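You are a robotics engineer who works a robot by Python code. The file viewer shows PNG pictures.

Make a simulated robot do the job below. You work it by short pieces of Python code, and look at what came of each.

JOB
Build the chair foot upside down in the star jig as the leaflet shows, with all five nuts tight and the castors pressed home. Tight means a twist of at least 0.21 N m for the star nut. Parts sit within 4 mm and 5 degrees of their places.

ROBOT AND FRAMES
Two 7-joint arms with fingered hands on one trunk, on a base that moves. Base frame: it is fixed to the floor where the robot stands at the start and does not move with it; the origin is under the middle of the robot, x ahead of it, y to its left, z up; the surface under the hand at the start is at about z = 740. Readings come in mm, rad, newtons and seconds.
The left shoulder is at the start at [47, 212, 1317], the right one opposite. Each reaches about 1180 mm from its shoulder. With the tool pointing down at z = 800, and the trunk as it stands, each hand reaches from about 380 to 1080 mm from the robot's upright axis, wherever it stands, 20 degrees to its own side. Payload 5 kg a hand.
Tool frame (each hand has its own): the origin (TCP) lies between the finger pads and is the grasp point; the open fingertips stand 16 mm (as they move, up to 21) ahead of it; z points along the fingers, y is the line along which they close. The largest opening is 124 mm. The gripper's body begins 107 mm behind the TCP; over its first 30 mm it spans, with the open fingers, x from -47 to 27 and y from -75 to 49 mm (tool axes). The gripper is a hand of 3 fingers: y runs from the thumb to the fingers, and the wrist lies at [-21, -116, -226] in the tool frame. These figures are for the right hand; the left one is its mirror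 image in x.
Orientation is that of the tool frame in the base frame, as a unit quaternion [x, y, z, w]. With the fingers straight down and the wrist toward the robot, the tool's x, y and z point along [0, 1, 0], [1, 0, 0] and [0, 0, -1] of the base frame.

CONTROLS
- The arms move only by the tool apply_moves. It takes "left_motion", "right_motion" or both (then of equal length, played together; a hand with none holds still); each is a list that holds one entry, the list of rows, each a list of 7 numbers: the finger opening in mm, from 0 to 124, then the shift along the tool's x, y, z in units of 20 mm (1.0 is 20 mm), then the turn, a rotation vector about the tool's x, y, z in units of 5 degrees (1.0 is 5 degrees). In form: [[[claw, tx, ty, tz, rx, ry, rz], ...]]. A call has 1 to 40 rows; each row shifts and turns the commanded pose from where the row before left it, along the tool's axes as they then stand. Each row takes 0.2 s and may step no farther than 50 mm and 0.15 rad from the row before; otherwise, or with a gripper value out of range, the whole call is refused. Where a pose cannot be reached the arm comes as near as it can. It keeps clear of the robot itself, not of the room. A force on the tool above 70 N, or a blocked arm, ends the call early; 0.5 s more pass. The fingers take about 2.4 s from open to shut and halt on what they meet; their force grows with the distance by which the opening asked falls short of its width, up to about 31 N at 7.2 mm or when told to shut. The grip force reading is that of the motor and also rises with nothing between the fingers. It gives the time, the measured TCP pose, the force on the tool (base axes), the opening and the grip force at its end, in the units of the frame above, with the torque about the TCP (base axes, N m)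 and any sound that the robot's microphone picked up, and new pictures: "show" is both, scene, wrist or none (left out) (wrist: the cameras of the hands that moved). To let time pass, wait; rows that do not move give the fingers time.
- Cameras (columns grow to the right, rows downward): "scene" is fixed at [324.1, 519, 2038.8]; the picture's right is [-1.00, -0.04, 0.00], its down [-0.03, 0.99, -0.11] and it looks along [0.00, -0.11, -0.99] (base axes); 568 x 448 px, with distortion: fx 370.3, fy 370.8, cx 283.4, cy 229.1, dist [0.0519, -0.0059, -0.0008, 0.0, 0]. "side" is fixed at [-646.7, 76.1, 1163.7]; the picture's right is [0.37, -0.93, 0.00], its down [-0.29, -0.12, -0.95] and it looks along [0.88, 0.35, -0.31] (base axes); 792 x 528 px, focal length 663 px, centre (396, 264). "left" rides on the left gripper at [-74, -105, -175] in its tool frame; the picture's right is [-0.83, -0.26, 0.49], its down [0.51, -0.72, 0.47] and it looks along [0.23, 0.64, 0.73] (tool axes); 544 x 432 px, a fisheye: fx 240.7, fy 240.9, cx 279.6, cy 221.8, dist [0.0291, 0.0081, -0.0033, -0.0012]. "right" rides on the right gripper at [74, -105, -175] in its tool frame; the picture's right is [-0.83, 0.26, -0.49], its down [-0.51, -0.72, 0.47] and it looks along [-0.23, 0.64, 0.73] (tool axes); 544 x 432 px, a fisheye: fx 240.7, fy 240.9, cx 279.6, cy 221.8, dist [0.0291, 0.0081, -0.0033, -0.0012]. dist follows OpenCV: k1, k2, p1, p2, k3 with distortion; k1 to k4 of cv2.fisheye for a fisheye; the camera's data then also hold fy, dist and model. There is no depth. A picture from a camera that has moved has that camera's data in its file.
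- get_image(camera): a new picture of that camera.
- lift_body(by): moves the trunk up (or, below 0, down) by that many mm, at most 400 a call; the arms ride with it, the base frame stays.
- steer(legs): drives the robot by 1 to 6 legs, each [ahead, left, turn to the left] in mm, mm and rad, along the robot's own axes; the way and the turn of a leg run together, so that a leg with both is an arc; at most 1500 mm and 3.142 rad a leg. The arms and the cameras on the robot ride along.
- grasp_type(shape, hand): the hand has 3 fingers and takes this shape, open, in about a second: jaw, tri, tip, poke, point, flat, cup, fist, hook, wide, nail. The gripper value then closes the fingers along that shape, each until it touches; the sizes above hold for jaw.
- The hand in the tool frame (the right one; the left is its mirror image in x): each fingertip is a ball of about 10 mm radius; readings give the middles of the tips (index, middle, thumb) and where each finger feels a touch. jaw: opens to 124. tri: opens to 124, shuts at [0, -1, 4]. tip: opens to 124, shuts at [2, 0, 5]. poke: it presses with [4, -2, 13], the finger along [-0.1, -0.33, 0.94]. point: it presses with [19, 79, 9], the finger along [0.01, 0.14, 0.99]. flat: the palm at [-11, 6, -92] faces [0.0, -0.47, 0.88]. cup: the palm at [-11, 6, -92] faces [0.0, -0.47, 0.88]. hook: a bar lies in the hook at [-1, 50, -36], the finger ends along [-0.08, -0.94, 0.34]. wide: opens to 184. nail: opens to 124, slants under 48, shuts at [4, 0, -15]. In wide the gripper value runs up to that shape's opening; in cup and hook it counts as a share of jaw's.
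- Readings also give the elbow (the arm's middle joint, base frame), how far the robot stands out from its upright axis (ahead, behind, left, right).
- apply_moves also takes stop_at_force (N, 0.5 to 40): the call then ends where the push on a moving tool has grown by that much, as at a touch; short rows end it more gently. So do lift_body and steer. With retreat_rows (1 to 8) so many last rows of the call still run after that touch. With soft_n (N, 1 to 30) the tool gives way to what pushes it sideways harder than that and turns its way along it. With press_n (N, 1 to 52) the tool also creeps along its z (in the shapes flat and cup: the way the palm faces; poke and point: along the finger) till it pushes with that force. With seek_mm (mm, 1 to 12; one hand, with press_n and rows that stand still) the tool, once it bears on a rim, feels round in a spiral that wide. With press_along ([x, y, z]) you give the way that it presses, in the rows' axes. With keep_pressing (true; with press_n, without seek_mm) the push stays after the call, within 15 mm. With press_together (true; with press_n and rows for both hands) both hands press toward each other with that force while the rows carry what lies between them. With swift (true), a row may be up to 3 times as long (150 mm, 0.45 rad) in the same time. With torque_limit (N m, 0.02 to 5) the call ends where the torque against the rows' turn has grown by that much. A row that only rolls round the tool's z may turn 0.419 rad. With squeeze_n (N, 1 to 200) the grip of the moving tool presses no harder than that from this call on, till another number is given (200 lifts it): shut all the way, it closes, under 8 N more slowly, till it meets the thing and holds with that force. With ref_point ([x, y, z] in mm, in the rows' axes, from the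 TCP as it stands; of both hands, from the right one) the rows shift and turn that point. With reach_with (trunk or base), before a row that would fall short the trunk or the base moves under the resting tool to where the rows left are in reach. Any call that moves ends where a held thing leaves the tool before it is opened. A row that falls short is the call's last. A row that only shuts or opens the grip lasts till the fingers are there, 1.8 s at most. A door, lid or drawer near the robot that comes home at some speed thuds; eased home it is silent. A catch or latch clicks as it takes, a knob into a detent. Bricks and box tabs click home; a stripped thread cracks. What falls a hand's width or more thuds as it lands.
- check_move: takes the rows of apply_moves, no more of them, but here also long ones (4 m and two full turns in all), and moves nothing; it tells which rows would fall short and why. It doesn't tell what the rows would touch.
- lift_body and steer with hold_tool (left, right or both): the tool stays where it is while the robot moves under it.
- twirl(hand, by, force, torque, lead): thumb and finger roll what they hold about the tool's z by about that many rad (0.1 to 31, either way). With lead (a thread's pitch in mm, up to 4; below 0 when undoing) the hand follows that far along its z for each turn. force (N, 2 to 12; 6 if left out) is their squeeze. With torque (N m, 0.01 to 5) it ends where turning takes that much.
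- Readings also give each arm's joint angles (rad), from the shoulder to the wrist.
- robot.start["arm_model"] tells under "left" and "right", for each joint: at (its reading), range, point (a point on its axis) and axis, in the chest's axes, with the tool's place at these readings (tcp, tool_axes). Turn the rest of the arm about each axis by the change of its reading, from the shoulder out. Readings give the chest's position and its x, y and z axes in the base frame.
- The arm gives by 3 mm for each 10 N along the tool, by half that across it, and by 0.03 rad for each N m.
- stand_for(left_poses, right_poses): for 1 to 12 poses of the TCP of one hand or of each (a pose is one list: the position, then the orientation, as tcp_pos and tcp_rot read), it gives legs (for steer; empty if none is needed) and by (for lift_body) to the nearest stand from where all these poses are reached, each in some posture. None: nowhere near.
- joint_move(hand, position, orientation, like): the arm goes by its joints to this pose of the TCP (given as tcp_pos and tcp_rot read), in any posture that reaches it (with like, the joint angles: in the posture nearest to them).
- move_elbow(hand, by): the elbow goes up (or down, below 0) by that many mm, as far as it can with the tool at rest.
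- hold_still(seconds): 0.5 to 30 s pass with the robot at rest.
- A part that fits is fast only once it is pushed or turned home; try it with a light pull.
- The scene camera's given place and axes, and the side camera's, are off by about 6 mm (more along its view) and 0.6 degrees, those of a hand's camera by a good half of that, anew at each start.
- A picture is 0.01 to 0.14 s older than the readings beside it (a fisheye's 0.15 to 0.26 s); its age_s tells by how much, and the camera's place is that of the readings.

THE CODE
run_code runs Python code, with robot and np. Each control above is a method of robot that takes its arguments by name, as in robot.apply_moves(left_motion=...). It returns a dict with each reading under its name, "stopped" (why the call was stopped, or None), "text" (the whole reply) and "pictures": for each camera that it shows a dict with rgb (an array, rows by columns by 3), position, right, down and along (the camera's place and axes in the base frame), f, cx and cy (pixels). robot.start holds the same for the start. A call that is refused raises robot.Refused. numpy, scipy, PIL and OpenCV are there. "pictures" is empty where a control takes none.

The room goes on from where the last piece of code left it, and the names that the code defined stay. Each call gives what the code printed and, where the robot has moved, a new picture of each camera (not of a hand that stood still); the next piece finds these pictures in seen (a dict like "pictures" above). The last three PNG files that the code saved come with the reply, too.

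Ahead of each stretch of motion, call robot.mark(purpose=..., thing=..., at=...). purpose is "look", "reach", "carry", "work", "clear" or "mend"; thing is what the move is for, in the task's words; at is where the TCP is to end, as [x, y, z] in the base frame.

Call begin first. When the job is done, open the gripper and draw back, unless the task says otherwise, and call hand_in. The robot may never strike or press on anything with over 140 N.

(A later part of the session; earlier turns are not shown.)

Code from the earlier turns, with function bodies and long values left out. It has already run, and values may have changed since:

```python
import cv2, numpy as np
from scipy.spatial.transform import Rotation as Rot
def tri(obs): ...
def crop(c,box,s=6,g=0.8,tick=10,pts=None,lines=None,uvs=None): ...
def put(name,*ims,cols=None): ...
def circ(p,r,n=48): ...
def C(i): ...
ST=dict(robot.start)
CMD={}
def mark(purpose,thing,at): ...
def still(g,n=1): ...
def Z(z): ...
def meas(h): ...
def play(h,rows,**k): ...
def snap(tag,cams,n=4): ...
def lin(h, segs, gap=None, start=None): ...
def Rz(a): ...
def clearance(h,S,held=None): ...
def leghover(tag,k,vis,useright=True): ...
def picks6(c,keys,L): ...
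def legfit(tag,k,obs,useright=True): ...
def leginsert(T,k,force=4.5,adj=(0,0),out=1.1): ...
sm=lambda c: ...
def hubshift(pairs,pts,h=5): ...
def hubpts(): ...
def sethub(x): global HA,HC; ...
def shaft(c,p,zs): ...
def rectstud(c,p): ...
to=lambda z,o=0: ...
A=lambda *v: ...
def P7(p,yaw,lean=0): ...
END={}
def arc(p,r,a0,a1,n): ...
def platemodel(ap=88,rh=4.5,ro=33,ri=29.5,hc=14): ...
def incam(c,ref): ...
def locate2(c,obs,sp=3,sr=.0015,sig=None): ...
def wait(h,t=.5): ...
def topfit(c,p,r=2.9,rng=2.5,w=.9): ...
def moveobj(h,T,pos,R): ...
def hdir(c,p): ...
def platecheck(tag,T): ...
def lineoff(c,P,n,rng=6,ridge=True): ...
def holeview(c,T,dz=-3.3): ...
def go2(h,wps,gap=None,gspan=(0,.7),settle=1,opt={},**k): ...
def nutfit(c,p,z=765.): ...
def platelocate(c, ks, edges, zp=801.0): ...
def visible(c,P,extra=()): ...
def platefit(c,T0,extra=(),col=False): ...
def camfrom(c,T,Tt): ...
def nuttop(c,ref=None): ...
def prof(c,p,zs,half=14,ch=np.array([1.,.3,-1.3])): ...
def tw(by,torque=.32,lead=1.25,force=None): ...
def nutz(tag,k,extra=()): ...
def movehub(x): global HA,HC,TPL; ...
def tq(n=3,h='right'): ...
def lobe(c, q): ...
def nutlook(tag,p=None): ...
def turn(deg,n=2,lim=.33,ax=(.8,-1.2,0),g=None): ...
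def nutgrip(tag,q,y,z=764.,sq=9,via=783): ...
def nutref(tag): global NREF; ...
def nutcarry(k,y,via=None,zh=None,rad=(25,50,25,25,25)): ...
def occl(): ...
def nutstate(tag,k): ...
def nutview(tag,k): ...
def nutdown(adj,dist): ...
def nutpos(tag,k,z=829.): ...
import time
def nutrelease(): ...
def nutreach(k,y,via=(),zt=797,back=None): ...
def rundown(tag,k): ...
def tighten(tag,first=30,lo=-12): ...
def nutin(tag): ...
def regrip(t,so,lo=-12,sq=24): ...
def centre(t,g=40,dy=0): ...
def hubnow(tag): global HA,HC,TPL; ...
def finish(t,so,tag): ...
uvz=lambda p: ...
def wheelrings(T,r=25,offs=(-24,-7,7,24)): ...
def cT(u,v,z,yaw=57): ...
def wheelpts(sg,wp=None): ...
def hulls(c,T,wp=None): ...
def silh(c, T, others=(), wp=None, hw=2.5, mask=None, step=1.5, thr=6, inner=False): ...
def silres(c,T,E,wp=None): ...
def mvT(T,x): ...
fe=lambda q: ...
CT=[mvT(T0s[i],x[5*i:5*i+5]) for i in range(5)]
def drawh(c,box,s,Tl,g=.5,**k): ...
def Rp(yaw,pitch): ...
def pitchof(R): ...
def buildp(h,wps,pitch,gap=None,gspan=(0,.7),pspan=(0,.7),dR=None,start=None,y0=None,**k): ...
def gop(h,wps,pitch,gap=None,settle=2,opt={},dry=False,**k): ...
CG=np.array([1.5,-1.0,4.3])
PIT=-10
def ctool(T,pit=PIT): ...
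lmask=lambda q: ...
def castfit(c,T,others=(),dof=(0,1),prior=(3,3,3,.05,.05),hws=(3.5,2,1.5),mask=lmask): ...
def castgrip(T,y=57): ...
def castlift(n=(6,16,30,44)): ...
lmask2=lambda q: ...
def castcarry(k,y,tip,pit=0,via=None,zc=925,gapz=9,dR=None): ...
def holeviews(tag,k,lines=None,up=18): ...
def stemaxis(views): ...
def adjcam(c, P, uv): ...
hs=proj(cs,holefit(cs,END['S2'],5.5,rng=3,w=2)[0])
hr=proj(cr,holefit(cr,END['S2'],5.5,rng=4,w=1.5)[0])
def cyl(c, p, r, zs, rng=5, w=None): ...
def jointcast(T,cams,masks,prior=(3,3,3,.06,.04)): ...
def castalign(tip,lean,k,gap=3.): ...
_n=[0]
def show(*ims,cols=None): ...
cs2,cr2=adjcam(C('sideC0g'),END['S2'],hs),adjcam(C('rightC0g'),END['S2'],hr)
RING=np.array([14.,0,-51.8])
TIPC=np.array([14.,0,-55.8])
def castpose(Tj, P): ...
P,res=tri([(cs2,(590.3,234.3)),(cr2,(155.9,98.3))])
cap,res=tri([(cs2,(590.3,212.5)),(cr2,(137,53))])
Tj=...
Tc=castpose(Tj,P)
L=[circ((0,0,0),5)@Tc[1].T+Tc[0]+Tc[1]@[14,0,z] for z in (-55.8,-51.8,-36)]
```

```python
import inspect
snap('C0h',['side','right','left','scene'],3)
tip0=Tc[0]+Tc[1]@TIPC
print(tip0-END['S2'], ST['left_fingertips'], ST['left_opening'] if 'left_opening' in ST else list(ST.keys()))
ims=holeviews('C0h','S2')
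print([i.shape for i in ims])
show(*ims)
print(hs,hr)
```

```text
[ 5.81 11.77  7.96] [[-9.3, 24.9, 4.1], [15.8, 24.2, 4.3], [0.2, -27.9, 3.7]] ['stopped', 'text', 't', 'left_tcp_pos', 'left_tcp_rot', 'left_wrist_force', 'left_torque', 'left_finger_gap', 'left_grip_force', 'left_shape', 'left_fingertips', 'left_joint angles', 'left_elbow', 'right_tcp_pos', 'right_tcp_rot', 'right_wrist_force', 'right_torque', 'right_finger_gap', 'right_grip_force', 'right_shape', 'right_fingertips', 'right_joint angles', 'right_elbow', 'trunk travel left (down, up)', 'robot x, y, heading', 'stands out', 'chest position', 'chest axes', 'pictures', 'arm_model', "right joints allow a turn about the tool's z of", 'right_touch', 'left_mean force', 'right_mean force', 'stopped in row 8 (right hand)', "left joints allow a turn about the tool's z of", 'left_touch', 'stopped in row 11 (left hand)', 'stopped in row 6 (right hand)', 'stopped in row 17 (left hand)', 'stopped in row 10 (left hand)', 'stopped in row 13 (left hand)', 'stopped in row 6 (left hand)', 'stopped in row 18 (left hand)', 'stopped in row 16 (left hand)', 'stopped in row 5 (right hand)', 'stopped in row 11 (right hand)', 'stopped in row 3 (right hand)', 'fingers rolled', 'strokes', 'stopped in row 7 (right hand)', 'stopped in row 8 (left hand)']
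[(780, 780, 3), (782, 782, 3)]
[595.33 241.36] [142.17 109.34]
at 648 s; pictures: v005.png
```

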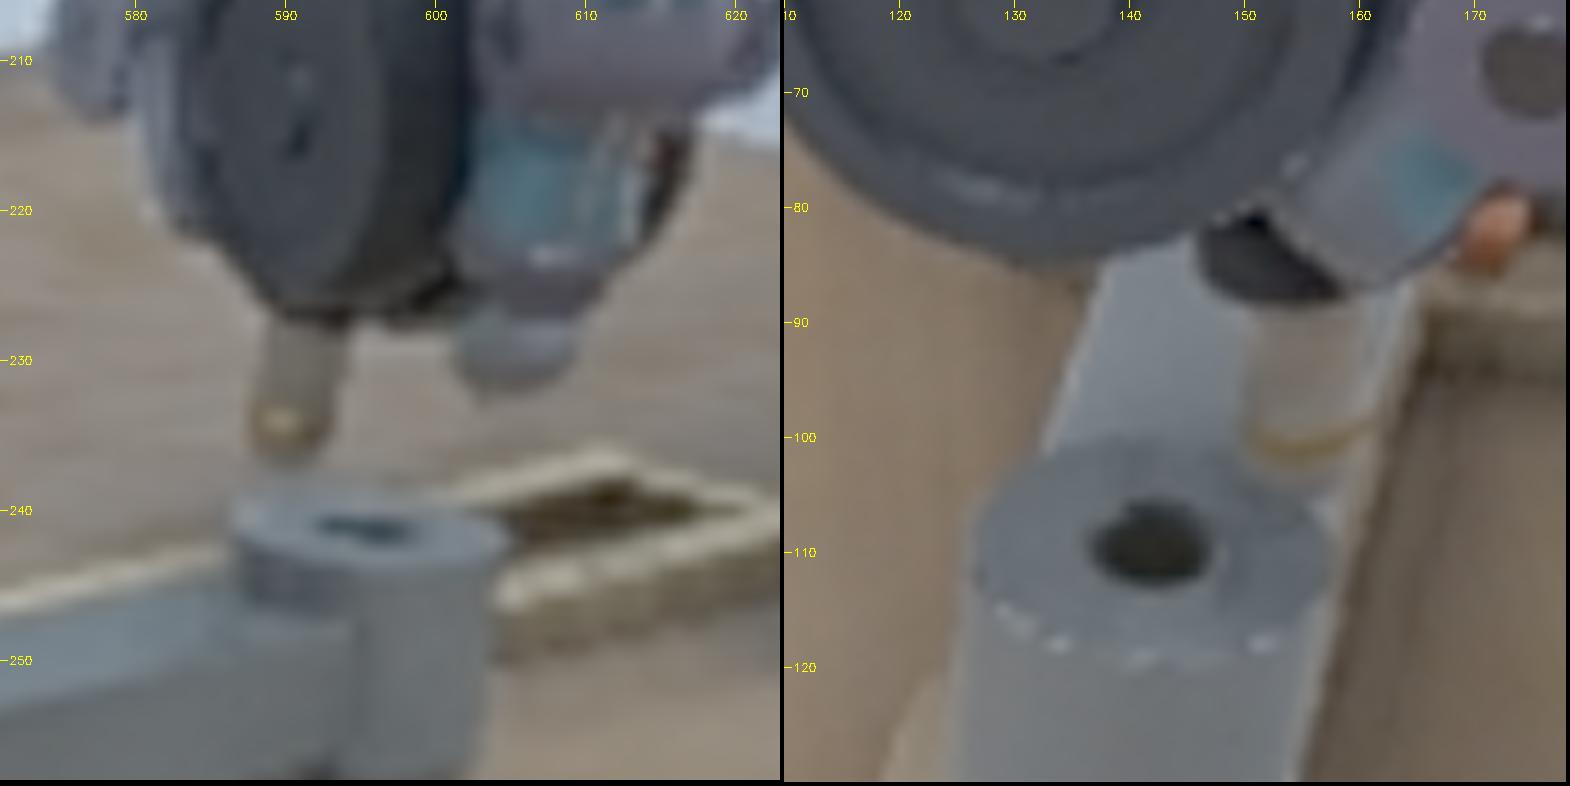

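```python
ax=Tc[1][:,2]; lean=np.array([ax[0]/ax[2],ax[1]/ax[2]])*0.88
q,Rq=castalign(tip0,lean,'S2',3.5)
print(q,pitchof(Rq) if True else '',np.degrees(np.arctan(lean)))
for t in ST['left_fingertips']:
    w=q+Rq@np.array(t); print(w-END['S2'])
p,R=CMD['left']
for t in ST['left_fingertips']:
    w=p+R@np.array(t); print('now',w-END['S2'])
print(meas('left')[0]-p)
rows=lin('left',[(q+Z(2),Rq,4),(q,Rq,1)])+still(0,2)
print(np.round(rows,2))
print(robot.check_move(left_motion=[rows])['text'])
print(ST['left_elbow'], q+Rq@np.array([21,-116,-226]), p+R@np.array([21,-116,-226]))
```

```text
[595.09 163.82 870.62] 15.35850047159399 [-10.04  -7.04]
[15.56 -3.53 44.53]
[ 0.55 16.6  44.49]
[-31.5  -24.91  58.89]
now [14.08  3.15 50.33]
now [-0.91 23.3  50.12]
now [-34.53 -19.31  53.64]
[-0.24 -0.01 -0.26]
[[ 0.   -0.08 -0.01 -0.02  0.61  0.   -0.  ]
 [ 0.   -0.08 -0.01 -0.01  0.61  0.   -0.  ]
 [ 0.   -0.08 -0.01 -0.01  0.61  0.   -0.  ]
 [ 0.   -0.08 -0.01 -0.01  0.61  0.   -0.  ]
 [ 0.    0.    0.03  0.1  -0.   -0.   -0.  ]
 [ 0.    0.    0.    0.    0.    0.    0.  ]
 [ 0.    0.    0.    0.    0.    0.    0.  ]]
every row is in reach
left fingertips at the last pose, as now bent (base frame): [[618.0, 169.0, 859.0], [604.0, 188.0, 860.0], [572.0, 148.0, 875.0]]
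[194.6, 432.6, 1218.4] [ 540.27  151.42 1119.25] [ 495.34  127.79 1103.4 ]
at 648 s; pictures: scene, side
```

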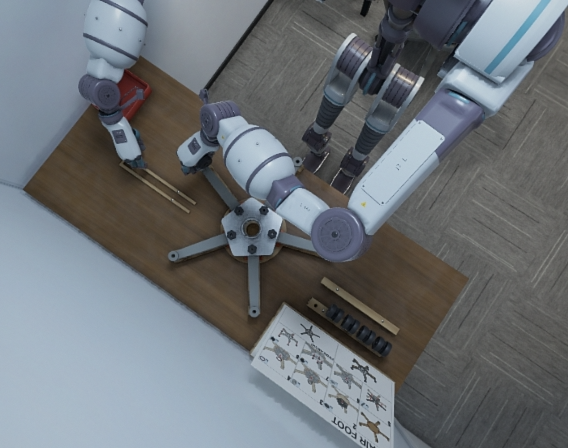

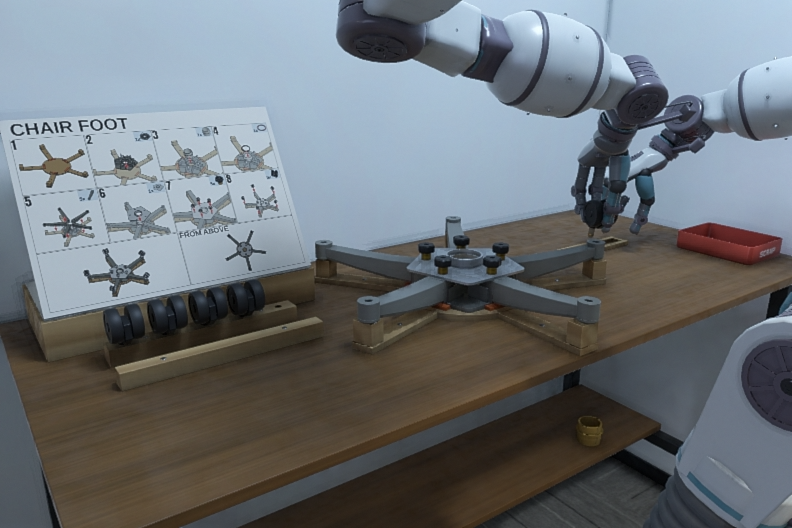

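```python
mark('mend','castor 1 upright over the leg-end hole',q)
p0,R0=meas('left')
Tin=(R0.T@(Tc[0]-p0),R0.T@Tc[1])
r=play('left',rows)
snap('C0i',['side','right'],3)
p1,R1=meas('left'); print(p1-q)
Tc1=(p1+R1@Tin[0],R1@Tin[1]); print('tip pred',Tc1[0]+Tc1[1]@TIPC-END['S2'])
show(*holeviews('C0i','S2'))
```

```text
left t 649.9 pos [595.3 164.4 869.1] yaw 35.05 tilt [-12.38  -8.8 ] F [0.1, -0.4, -0.9] T [0.01, 0.0, 0.02] gap 31.3 grip 8.4 stopped None
    left_mean force: [0.41, 0.28, -0.29] | left_touch: [[-7.6, 21.6, 6.0], [13.5, 19.6, 6.2], [0.3, -23.5, 1.8]] | right_mean force: [0.02, 0.1, -0.06] | left joints allow a turn about the tool's z of: [2.793, -1.571]
    cmd [595.11 163.78 870.26] 35.05 innov [ 0.08 -0.15 -1.26] [-0.03  0.01 -0.04]
[ 0.08 -0.15 -1.26]
tip pred [ 0.35 -0.11  2.44]
at 650 s; pictures: scene, left, side, v006.png
```

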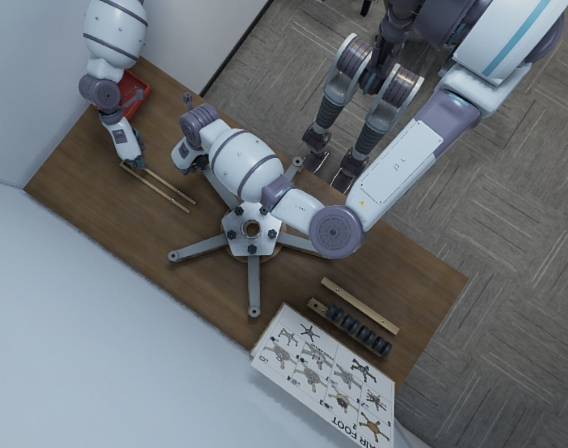

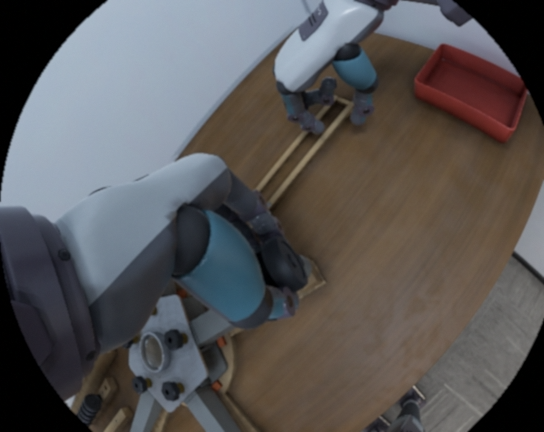

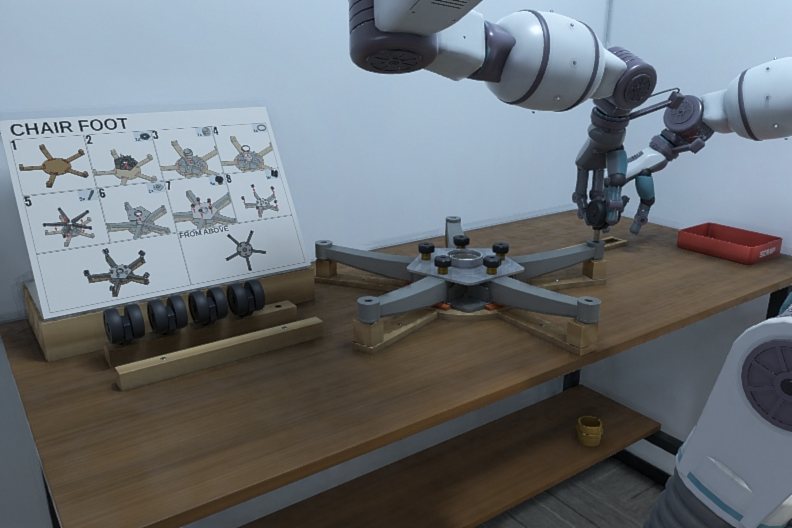

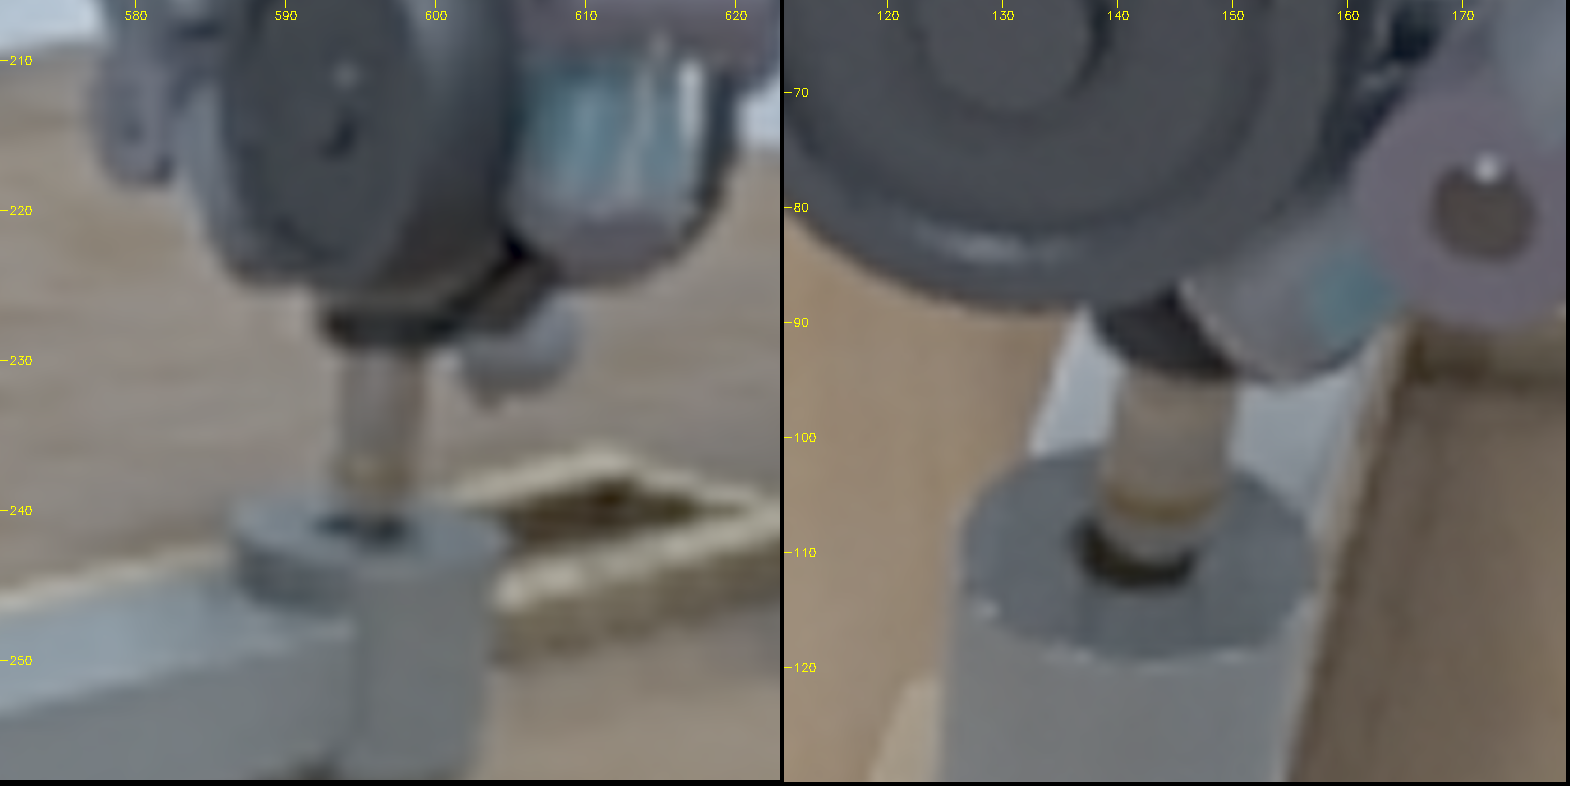

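```python
cs3=adjcam(C('sideC0i'),END['S2'],hs); cr3=adjcam(C('rightC0i'),END['S2'],hr)
at=stemaxis([(cs3,(596.45,230.3),(596.2,238.0)),(cr3,(145.0,97.0),(143.8,105.5))])
for z in (818,822,830,838): print(at(z)-END['S2'])
print(cr3['position'],cr3['right'],cs3['right'])
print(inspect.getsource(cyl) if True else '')
```

```text
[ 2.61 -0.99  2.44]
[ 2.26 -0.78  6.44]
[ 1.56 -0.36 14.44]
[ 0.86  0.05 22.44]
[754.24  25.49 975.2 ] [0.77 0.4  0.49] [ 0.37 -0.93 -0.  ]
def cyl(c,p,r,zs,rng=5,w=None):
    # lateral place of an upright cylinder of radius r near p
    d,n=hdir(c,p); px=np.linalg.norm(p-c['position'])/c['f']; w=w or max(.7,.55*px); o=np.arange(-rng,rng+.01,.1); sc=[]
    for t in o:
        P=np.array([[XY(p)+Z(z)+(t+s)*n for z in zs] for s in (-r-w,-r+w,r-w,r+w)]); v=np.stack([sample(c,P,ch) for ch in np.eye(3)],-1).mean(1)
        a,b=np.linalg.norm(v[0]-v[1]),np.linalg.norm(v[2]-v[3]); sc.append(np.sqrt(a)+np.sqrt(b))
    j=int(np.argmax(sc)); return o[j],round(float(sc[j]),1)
at 650 s; pictures: none, as the robot has not moved
```

```python
p,R=CMD['left']; pm=meas('left')[0]
q=p+np.array([-2.4,0.85,0.0])
mark('carry','castor 1 into the leg-end hole',q)
r=play('left',lin('left',[(q,R,1)])+still(0,2))
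snap('C0j',['side','right'],3)
print(meas('left')[0]-pm)
show(*holeviews('C0j','S2'))
```

```text
left t 650.5 pos [593.  165.3 869.6] yaw 35.05 tilt [-12.38  -8.8 ] F [0.5, -0.3, -0.9] T [0.03, 0.01, -0.01] gap 31.3 grip 8.1 stopped None
    left_mean force: [-0.13, 0.4, -0.7] | left_touch: [[-8.5, 22.2, 6.4], [13.2, 20.3, 7.5], [0.0, -23.3, 2.2]] | right_mean force: [-0.14, -0.07, -0.01] | left joints allow a turn about the tool's z of: [2.793, -1.571]
    cmd [592.69 164.55 870.02] 35.05 innov [-0.1  -0.32 -0.96] [-0.01 -0.01 -0.04]
[-2.56  0.64 -0.06]
at 651 s; pictures: scene, side, v007.png
```

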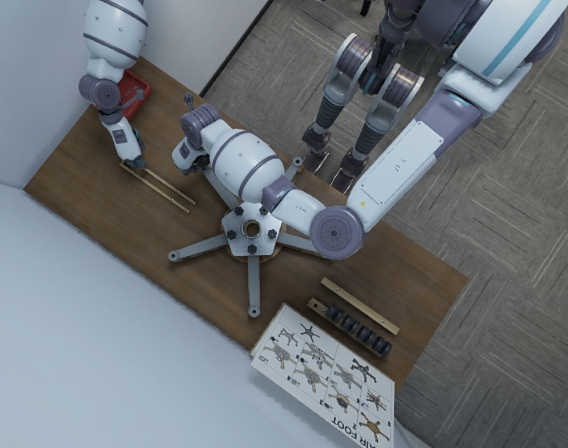

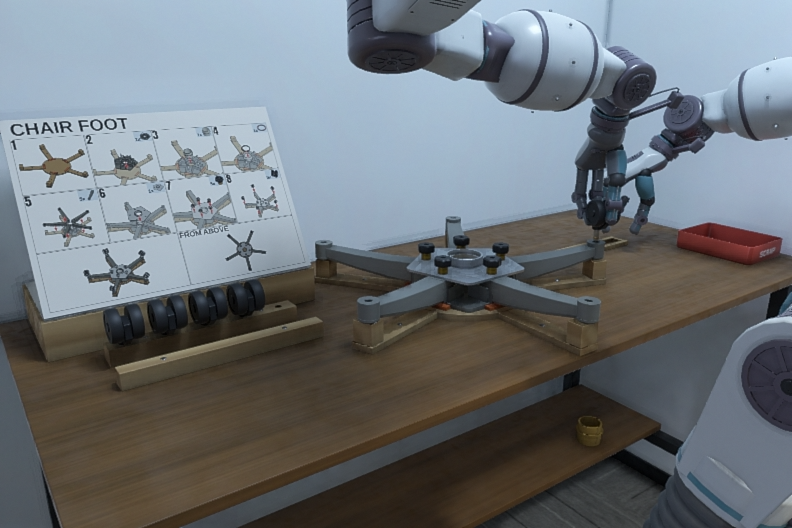

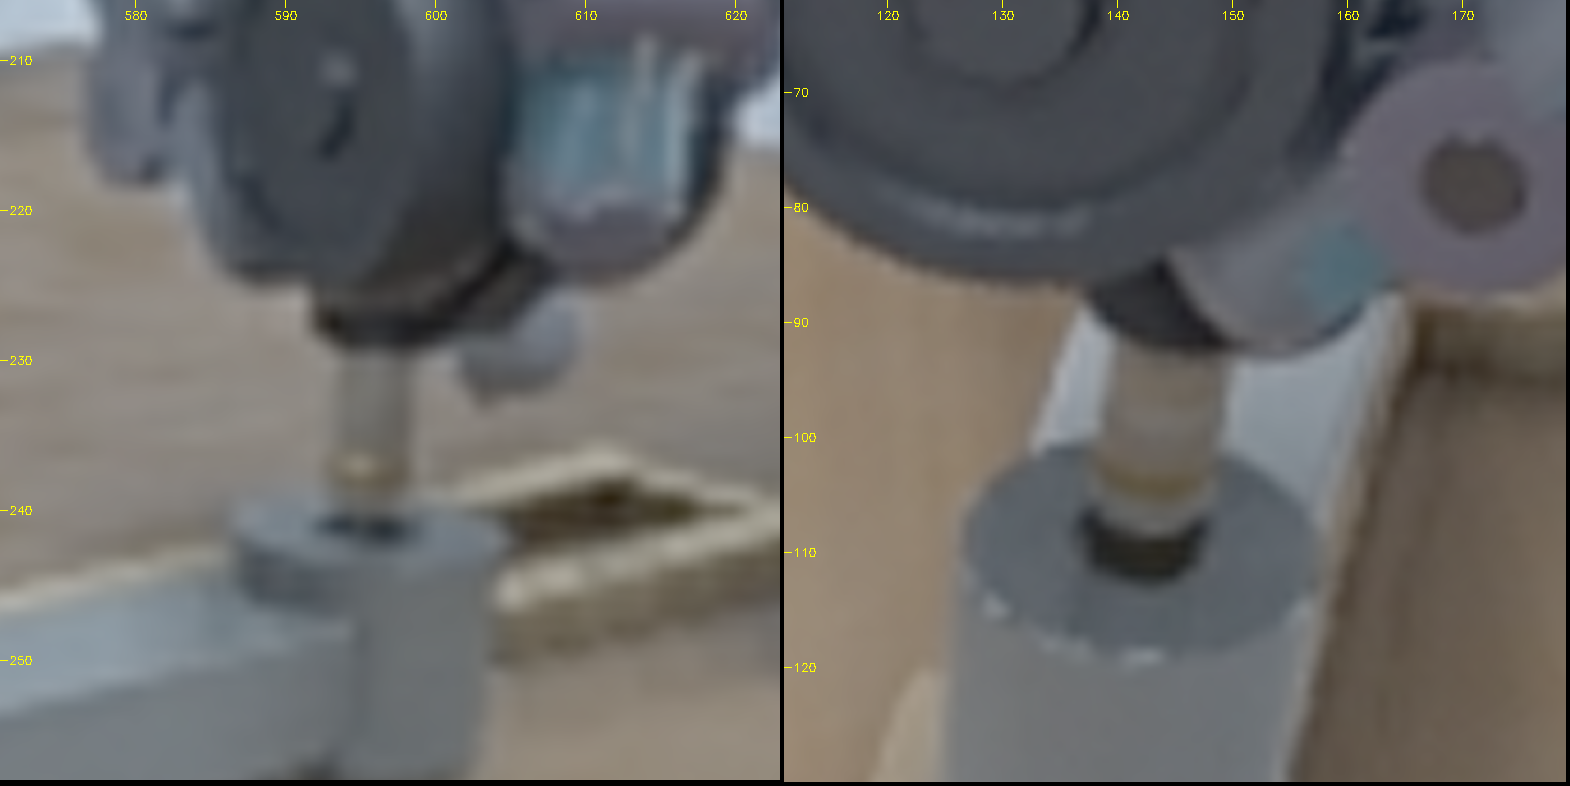

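```python
p,R=CMD['left']; pm=meas('left')[0]
q=p+Z(-22)
mark('carry','castor 1 into the leg-end hole',q)
r=play('left',lin('left',[(p+Z(-8),R,4),(q,R,4)])+still(0,1),stop_at_force=3)
print(r['text'][:600])
snap('C0k',['side','right'],3)
print(meas('left')[0]-pm)
show(*holeviews('C0k','S2'))
```

```text
left t 652.7 pos [590.7 164.  854.9] yaw 34.76 tilt [-12.2   -8.88] F [2.1, 0.4, -0.5] T [0.02, -0.1, -0.04] gap 31.1 grip 8.1 stopped stopped in row 8 (left hand): the force on the tool changed by as much as was asked; the commanded pose now lies on the row's line, as far along as the tool got
    left_touch: [[-7.4, 23.8, 9.4], [12.7, 21.3, 6.7], [0.0, -22.2, 2.2]] | left joints allow a turn about the tool's z of: [2.793, -1.571] | stopped in row 8 (left hand): the force on the tool changed by as much as was asked; the commanded pose now lies on the row's line, as far along as the tool got
    cmd [591.34 163.75 854.97] 34.76 innov [-1.34 -0.8   6.95] [-0.11 -0.32 -0.16]
t: 652.7
left_tcp_pos: [590.7, 164.0, 854.9]
left_tcp_rot: [0.459, 0.878, -0.119, -0.059]
left_wrist_force: [2.1, 0.4, -0.5]
left_torque: [0.02, -0.1, -0.04]
left_finger_gap: 31.1
left_grip_force: 8.1
left_shape: jaw
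left_fingertips: [[-9.3, 24.9, 4.1], [14.9, 24.3, 5.3], [-0.1, -26.2, 2.8]]
left_touch: [[-7.4, 23.8, 9.4], [12.7, 21.3, 6.7], [0.0, -22.2, 2.2]]
left_joint angles: [1.34, -0.021, -1.785, 1.635, 0.792, -1.326, 1.426]
left_elbow: [194.2, 416.8, 1187.1]
right_tcp_pos: [807.1, 143.2, 798.0]
right_tcp_rot: [-0.088, 0.996, 0.001, 0.001]
right_wrist_force: [-0.7, 0.7, -0.1]
right_torque
[ -0.95  -0.5  -14.49]
at 653 s; pictures: scene, left, side, v008.png
```

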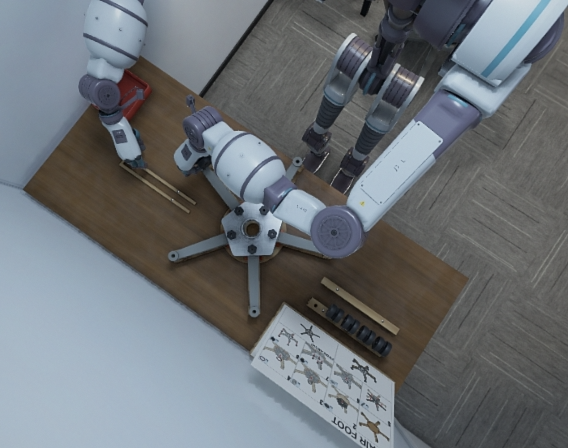

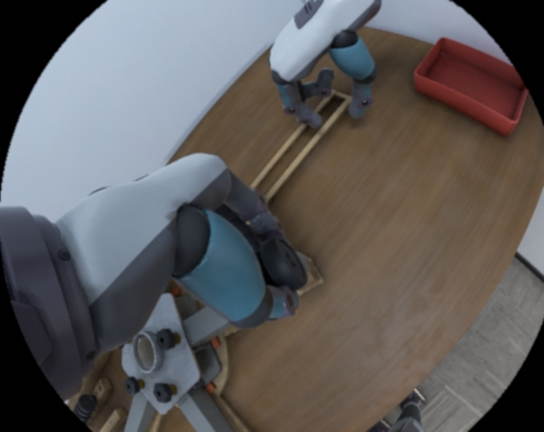

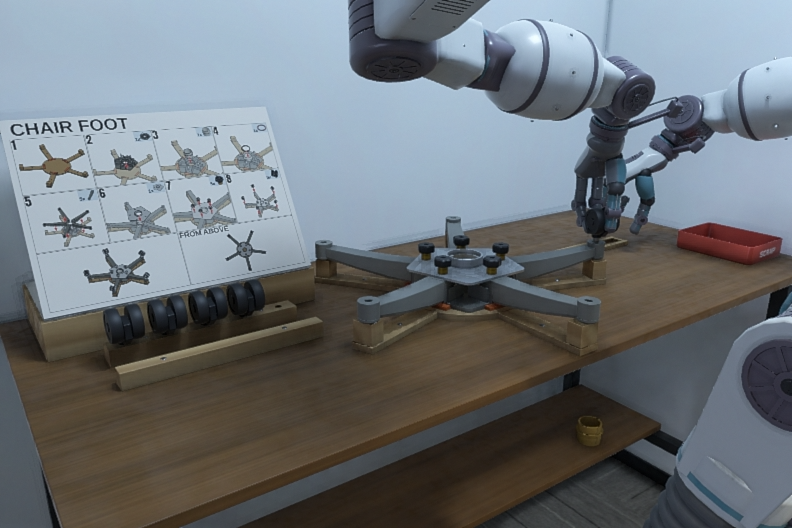

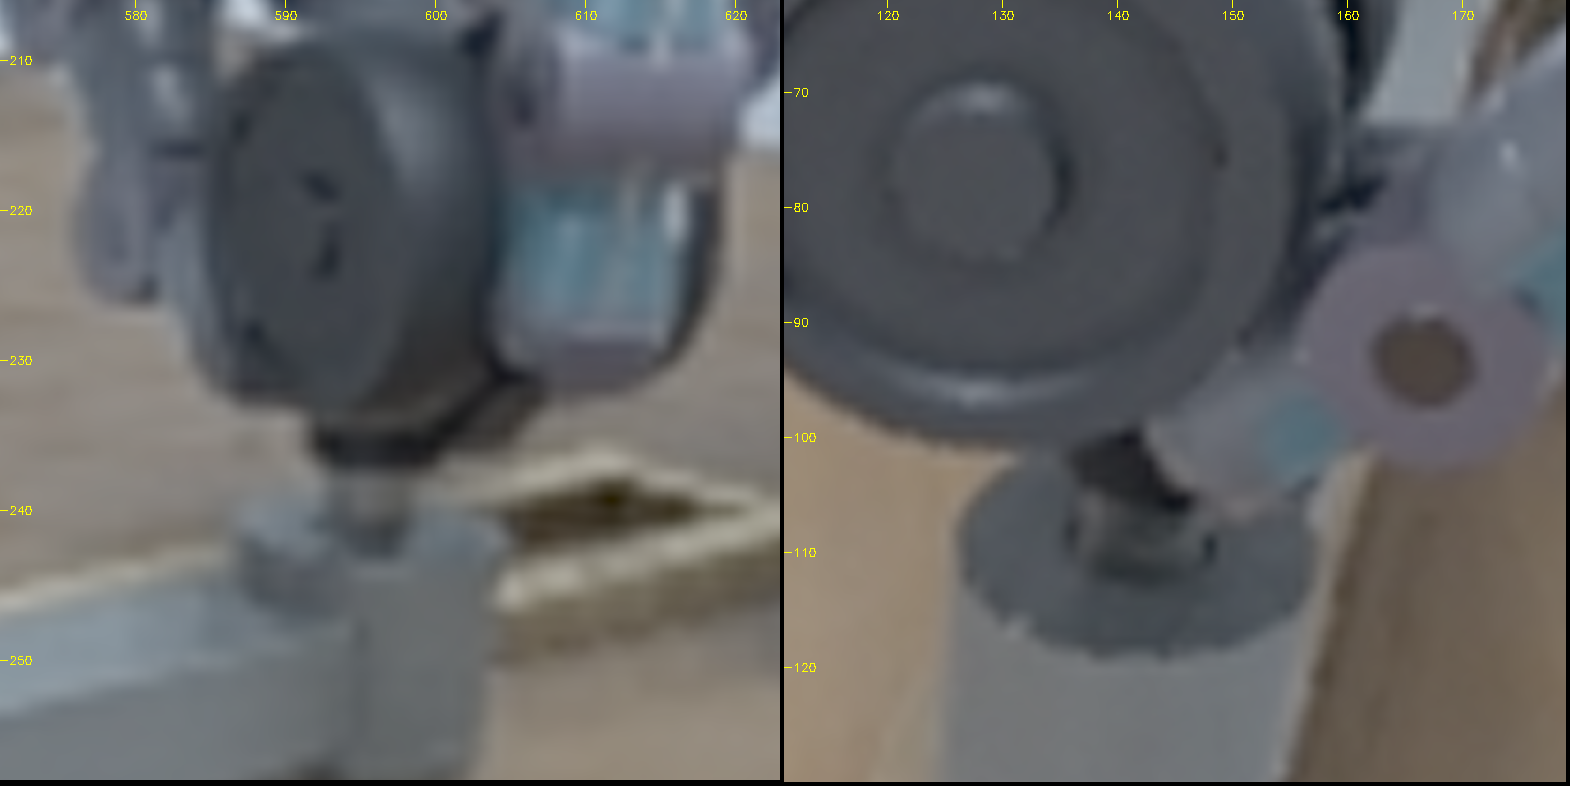

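```python
p,R=CMD['left']; pm=meas('left')[0]
q=p+np.array([1.0,0.4,-12])
mark('carry','castor 1 into the leg-end hole',q)
r=play('left',lin('left',[(p+np.array([1.0,0.4,-2]),R,1),(q,R,4)])+still(0,2),stop_at_force=5)
snap('C0l',['side','right'],3)
print(meas('left')[0]-pm)
show(*holeviews('C0l','S2'))
```

```text
left t 654.5 pos [592.5 163.6 844.9] yaw 34.96 tilt [-12.49  -8.73] F [0.0, -1.8, -0.3] T [0.05, -0.05, -0.03] gap 31.4 grip 8.1 stopped stopped in row 7 (left hand): the force on the tool changed by as much as was asked; the commanded pose now lies on the row's line, as far along as the tool got
    left_mean force: [-2.05, -3.95, 3.62] | left_touch: [[-6.0, 22.3, 8.3], [12.6, 20.2, 7.9], [0.5, -23.7, 1.6]] | right_mean force: [1.43, 0.34, 0.29] | left joints allow a turn about the tool's z of: [2.793, -1.571] | heard: snap | stopped in row 7 (left hand): the force on the tool changed by as much as was asked; the commanded pose now lies on the row's line, as far along as the tool got
    cmd [592.98 163.57 844.68] 34.96 innov [ 0.64 -0.58  1.71] [ 0.03  0.13 -0.14]
[  1.32  -0.24 -10.14]
at 654 s; pictures: scene, left, side, v009.png
```

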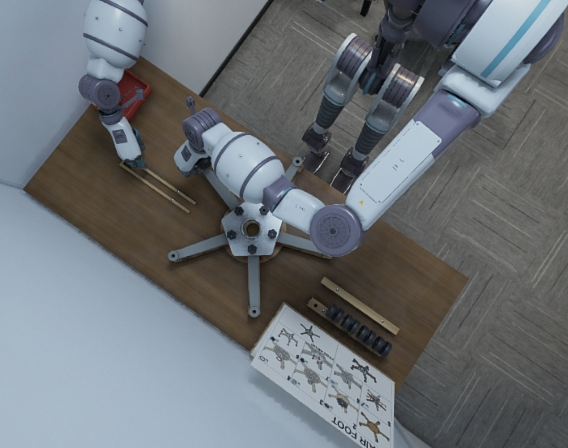

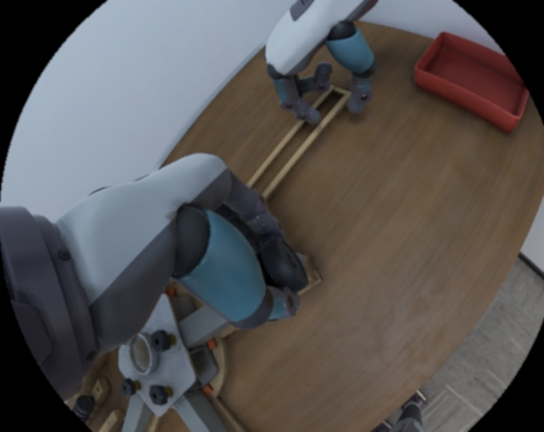

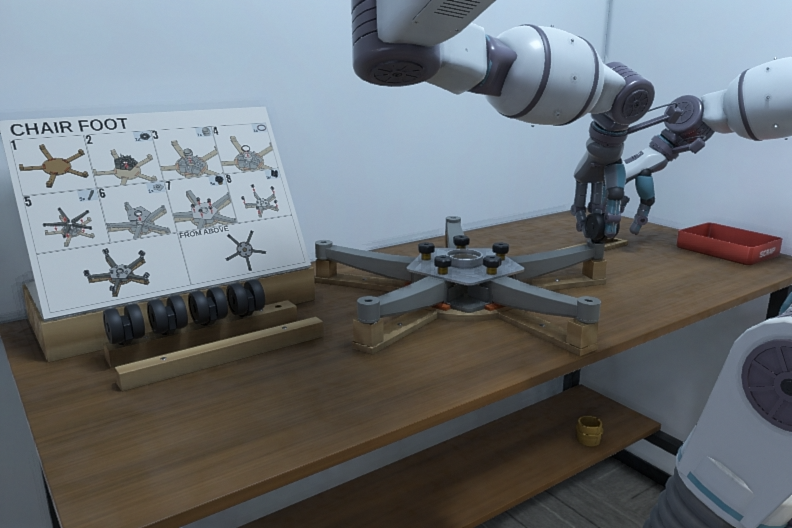

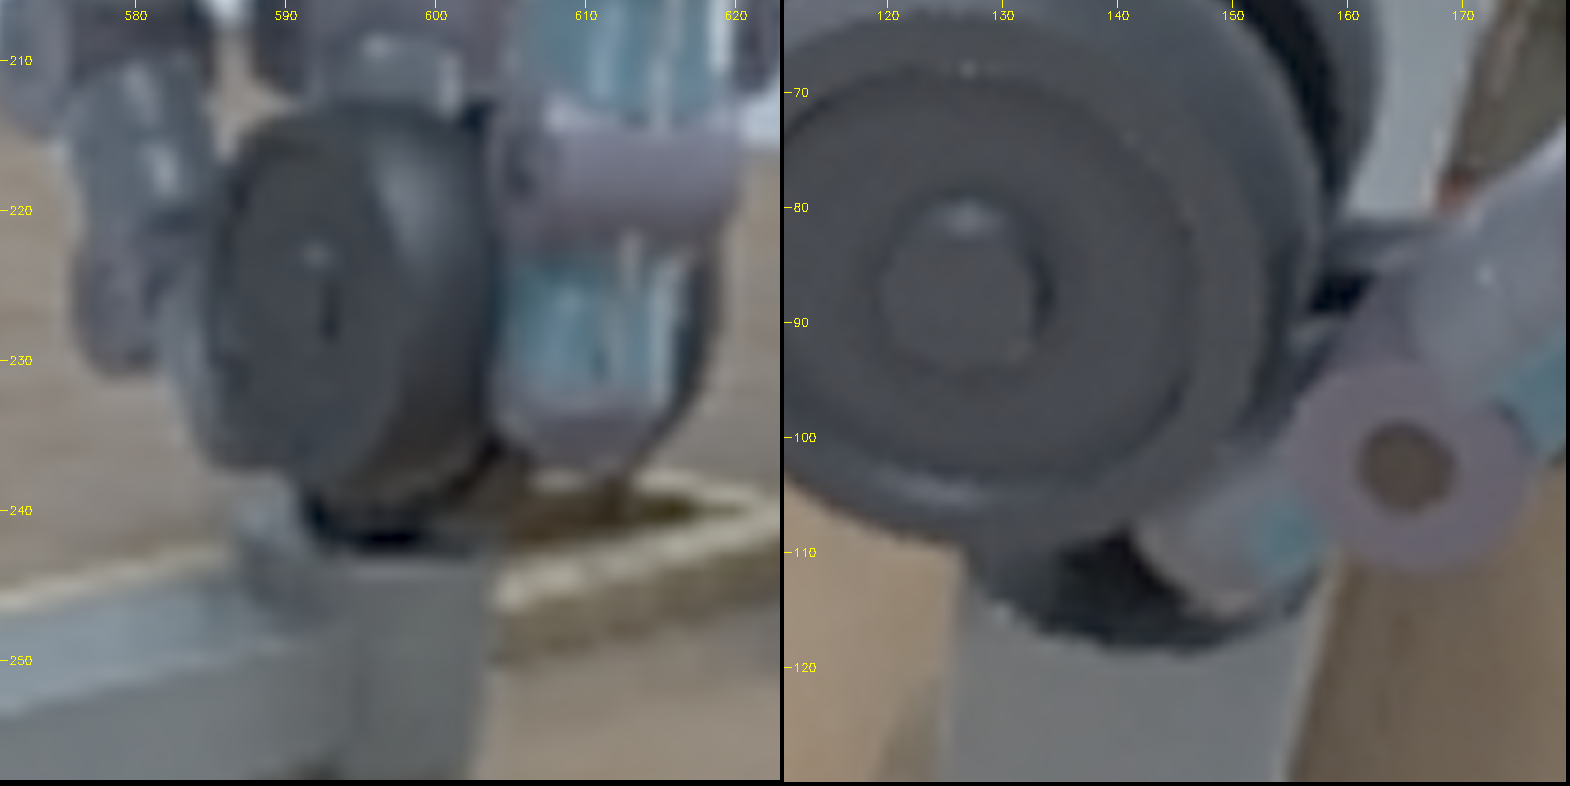

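```python
p,R=CMD['left']; pm=meas('left')[0]
mark('work','castor 1, light pull to see that it is fast',p+Z(3))
r=play('left',lin('left',[(p+Z(5),R,4)])+still(0,2),stop_at_force=3)
snap('C0m',['side','right'],3)
print(meas('left')[0]-pm)
show(*holeviews('C0m','S2'))
```

```text
left t 655.6 pos [592.4 163.6 845. ] yaw 34.96 tilt [-12.49  -8.73] F [-0.9, -0.6, -0.4] T [0.03, -0.08, -0.04] gap 31.3 grip 8.0 stopped stopped in row 3 (left hand): the force on the tool changed by as much as was asked; the commanded pose now lies on the row's line, as far along as the tool got
    left_touch: [[-6.9, 21.3, 8.1], [13.5, 19.7, 8.2], [0.0, -23.6, 2.0]] | left joints allow a turn about the tool's z of: [2.793, -1.571] | stopped in row 3 (left hand): the force on the tool changed by as much as was asked; the commanded pose now lies on the row's line, as far along as the tool got
    cmd [593.   163.51 844.87] 34.96 innov [ 0.02 -0.05 -4.81] [0.01 0.01 0.  ]
[ 0.02 -0.05  0.19]
at 656 s; pictures: scene, side, v010.png
```

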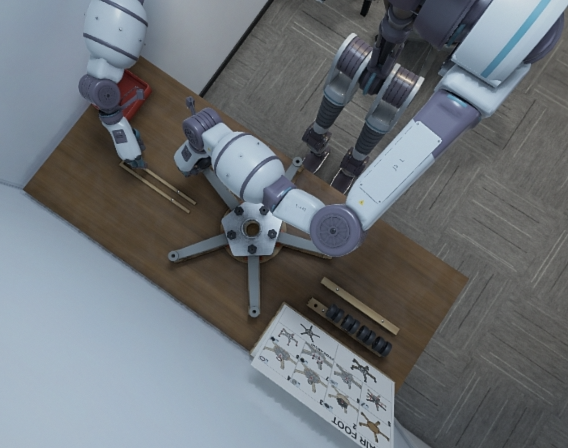

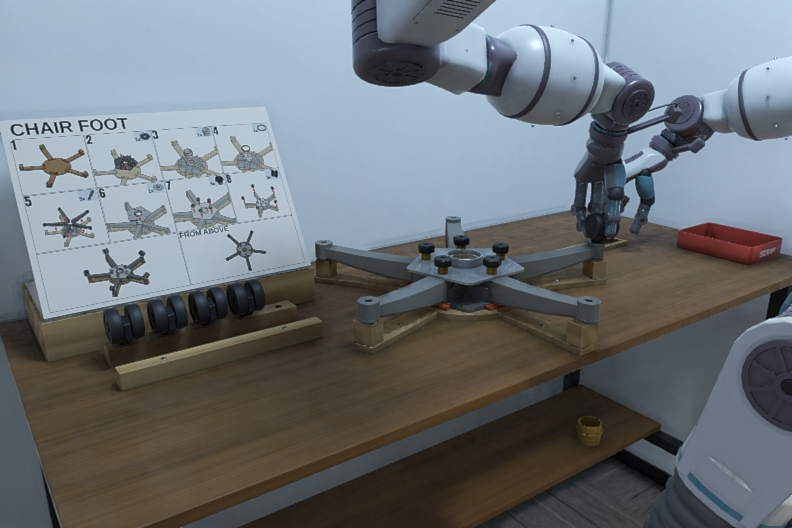

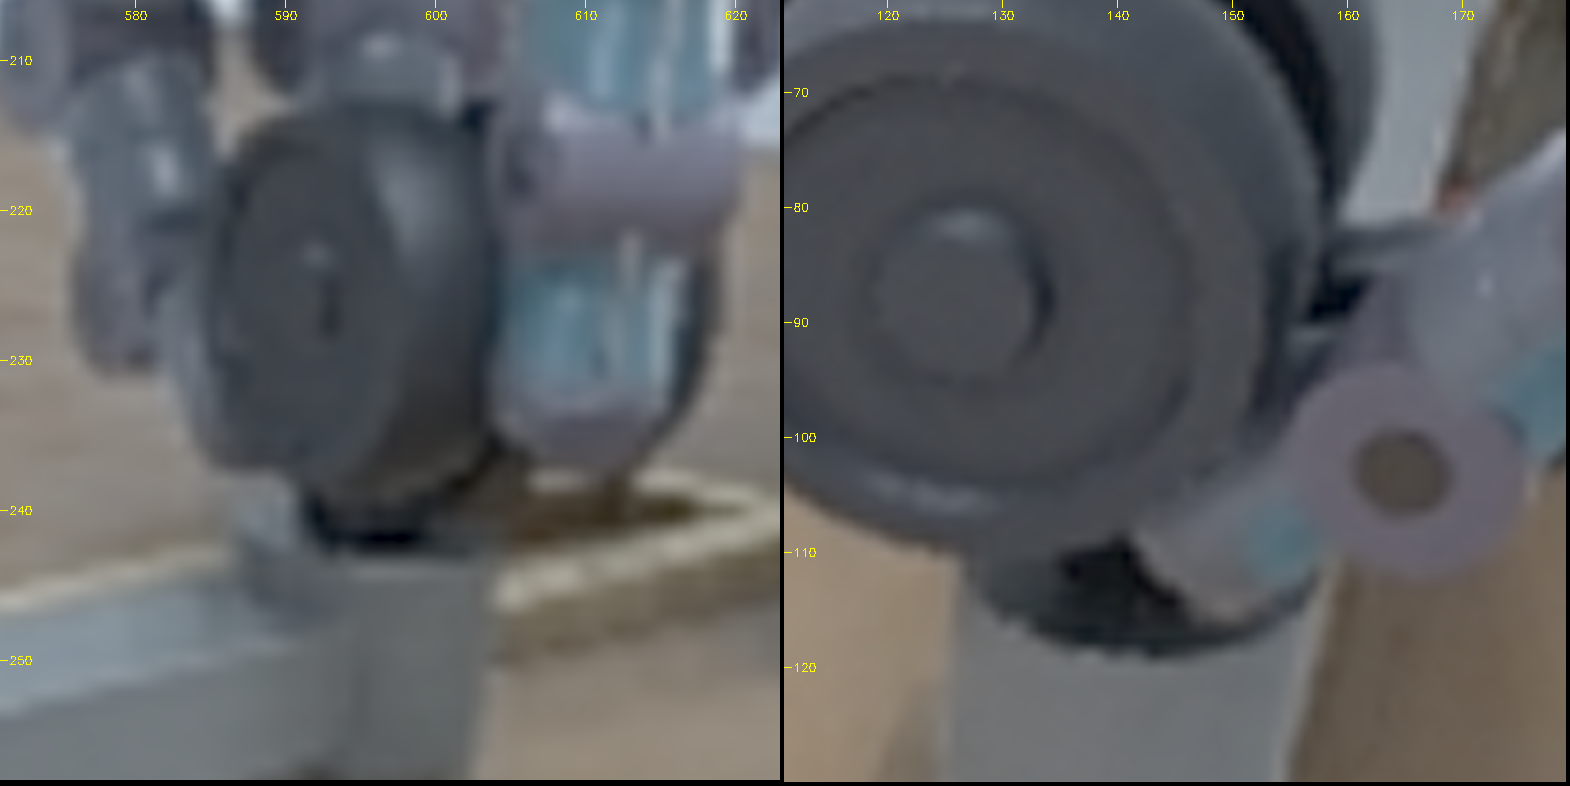

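```python
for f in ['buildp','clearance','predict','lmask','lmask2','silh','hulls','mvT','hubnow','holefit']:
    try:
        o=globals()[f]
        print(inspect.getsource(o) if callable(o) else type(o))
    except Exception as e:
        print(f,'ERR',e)
for i in range(5): print(uvz(CT[i][0]),np.degrees(np.arctan2(CT[i][1][1,0],CT[i][1][0,0])),np.degrees(uvz(CT[i][1][:,2])[:2]))
print(CG,PIT)
```

```text
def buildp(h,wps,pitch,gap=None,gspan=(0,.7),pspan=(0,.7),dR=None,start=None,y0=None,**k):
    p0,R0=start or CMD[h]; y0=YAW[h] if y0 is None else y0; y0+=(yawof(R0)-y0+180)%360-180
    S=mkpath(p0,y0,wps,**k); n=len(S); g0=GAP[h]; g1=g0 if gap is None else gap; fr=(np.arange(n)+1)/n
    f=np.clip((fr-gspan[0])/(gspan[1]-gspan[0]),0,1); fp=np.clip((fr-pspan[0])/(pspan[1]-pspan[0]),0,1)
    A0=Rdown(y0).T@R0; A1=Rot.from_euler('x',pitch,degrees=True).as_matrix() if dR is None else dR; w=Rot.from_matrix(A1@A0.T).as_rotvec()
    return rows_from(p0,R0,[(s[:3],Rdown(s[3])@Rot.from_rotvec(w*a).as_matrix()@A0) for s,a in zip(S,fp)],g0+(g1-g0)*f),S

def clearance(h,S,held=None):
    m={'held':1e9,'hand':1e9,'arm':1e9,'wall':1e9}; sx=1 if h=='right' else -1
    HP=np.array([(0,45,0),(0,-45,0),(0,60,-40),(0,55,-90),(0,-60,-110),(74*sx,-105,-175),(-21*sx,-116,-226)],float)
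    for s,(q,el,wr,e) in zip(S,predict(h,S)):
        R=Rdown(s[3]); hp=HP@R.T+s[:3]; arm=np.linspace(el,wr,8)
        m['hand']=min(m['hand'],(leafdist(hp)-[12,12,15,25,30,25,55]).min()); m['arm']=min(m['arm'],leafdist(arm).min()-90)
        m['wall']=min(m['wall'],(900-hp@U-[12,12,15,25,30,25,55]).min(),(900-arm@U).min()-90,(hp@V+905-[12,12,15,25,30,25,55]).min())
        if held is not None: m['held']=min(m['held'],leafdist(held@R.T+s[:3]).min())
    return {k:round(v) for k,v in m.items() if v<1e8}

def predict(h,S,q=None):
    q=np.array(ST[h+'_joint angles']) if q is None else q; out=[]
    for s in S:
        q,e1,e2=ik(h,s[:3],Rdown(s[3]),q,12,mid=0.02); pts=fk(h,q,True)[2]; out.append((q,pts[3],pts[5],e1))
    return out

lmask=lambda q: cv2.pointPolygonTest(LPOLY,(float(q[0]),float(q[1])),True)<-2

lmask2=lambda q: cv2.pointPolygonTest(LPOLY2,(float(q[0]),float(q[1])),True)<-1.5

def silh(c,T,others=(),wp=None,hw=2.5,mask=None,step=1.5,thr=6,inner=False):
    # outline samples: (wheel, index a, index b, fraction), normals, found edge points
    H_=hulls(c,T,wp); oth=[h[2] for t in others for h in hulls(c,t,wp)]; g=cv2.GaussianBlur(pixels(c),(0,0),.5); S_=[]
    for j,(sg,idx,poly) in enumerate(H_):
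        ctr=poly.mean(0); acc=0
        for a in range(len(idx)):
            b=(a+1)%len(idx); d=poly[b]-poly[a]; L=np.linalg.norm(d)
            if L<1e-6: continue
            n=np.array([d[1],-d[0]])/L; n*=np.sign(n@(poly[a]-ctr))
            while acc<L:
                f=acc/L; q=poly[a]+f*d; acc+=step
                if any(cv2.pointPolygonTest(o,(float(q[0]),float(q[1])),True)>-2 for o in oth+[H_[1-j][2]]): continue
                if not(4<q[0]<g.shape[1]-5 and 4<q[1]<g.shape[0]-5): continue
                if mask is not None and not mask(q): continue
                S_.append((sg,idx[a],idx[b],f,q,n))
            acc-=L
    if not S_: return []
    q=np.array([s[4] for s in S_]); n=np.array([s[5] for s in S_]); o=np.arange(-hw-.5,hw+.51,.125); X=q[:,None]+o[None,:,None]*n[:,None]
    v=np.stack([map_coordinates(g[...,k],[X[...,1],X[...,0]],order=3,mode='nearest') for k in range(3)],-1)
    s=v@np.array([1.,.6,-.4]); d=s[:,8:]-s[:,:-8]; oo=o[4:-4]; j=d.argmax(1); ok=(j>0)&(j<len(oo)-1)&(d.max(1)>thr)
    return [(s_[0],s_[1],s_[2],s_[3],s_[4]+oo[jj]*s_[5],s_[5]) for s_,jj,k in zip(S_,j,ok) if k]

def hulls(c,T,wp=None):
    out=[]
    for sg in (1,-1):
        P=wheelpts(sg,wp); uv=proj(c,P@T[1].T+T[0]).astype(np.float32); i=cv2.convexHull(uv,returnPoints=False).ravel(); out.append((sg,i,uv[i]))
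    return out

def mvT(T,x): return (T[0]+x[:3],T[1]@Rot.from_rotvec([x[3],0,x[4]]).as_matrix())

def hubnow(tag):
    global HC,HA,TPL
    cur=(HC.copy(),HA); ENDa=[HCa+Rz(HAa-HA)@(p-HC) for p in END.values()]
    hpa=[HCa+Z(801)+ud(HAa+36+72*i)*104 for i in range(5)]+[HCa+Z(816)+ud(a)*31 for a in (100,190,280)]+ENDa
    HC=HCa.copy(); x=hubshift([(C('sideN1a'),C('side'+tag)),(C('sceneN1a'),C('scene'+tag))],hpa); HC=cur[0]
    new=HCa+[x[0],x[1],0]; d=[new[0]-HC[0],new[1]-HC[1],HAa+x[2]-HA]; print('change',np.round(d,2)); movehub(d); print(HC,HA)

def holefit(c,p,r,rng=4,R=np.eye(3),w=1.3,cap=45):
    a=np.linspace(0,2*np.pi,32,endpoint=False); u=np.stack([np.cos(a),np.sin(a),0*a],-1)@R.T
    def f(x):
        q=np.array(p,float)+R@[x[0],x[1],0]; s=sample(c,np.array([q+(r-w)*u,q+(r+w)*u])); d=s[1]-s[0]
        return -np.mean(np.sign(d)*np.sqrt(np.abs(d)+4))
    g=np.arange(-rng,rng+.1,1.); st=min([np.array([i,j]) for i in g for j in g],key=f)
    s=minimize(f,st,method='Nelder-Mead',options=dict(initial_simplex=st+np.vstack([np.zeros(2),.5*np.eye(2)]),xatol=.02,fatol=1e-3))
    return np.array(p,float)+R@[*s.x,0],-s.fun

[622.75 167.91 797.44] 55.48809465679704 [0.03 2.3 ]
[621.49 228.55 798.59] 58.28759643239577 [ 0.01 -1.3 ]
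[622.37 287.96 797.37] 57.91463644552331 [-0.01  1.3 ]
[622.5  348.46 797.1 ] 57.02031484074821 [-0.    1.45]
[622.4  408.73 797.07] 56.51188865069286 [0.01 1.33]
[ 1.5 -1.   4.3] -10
at 656 s; pictures: none, as the robot has not moved
```

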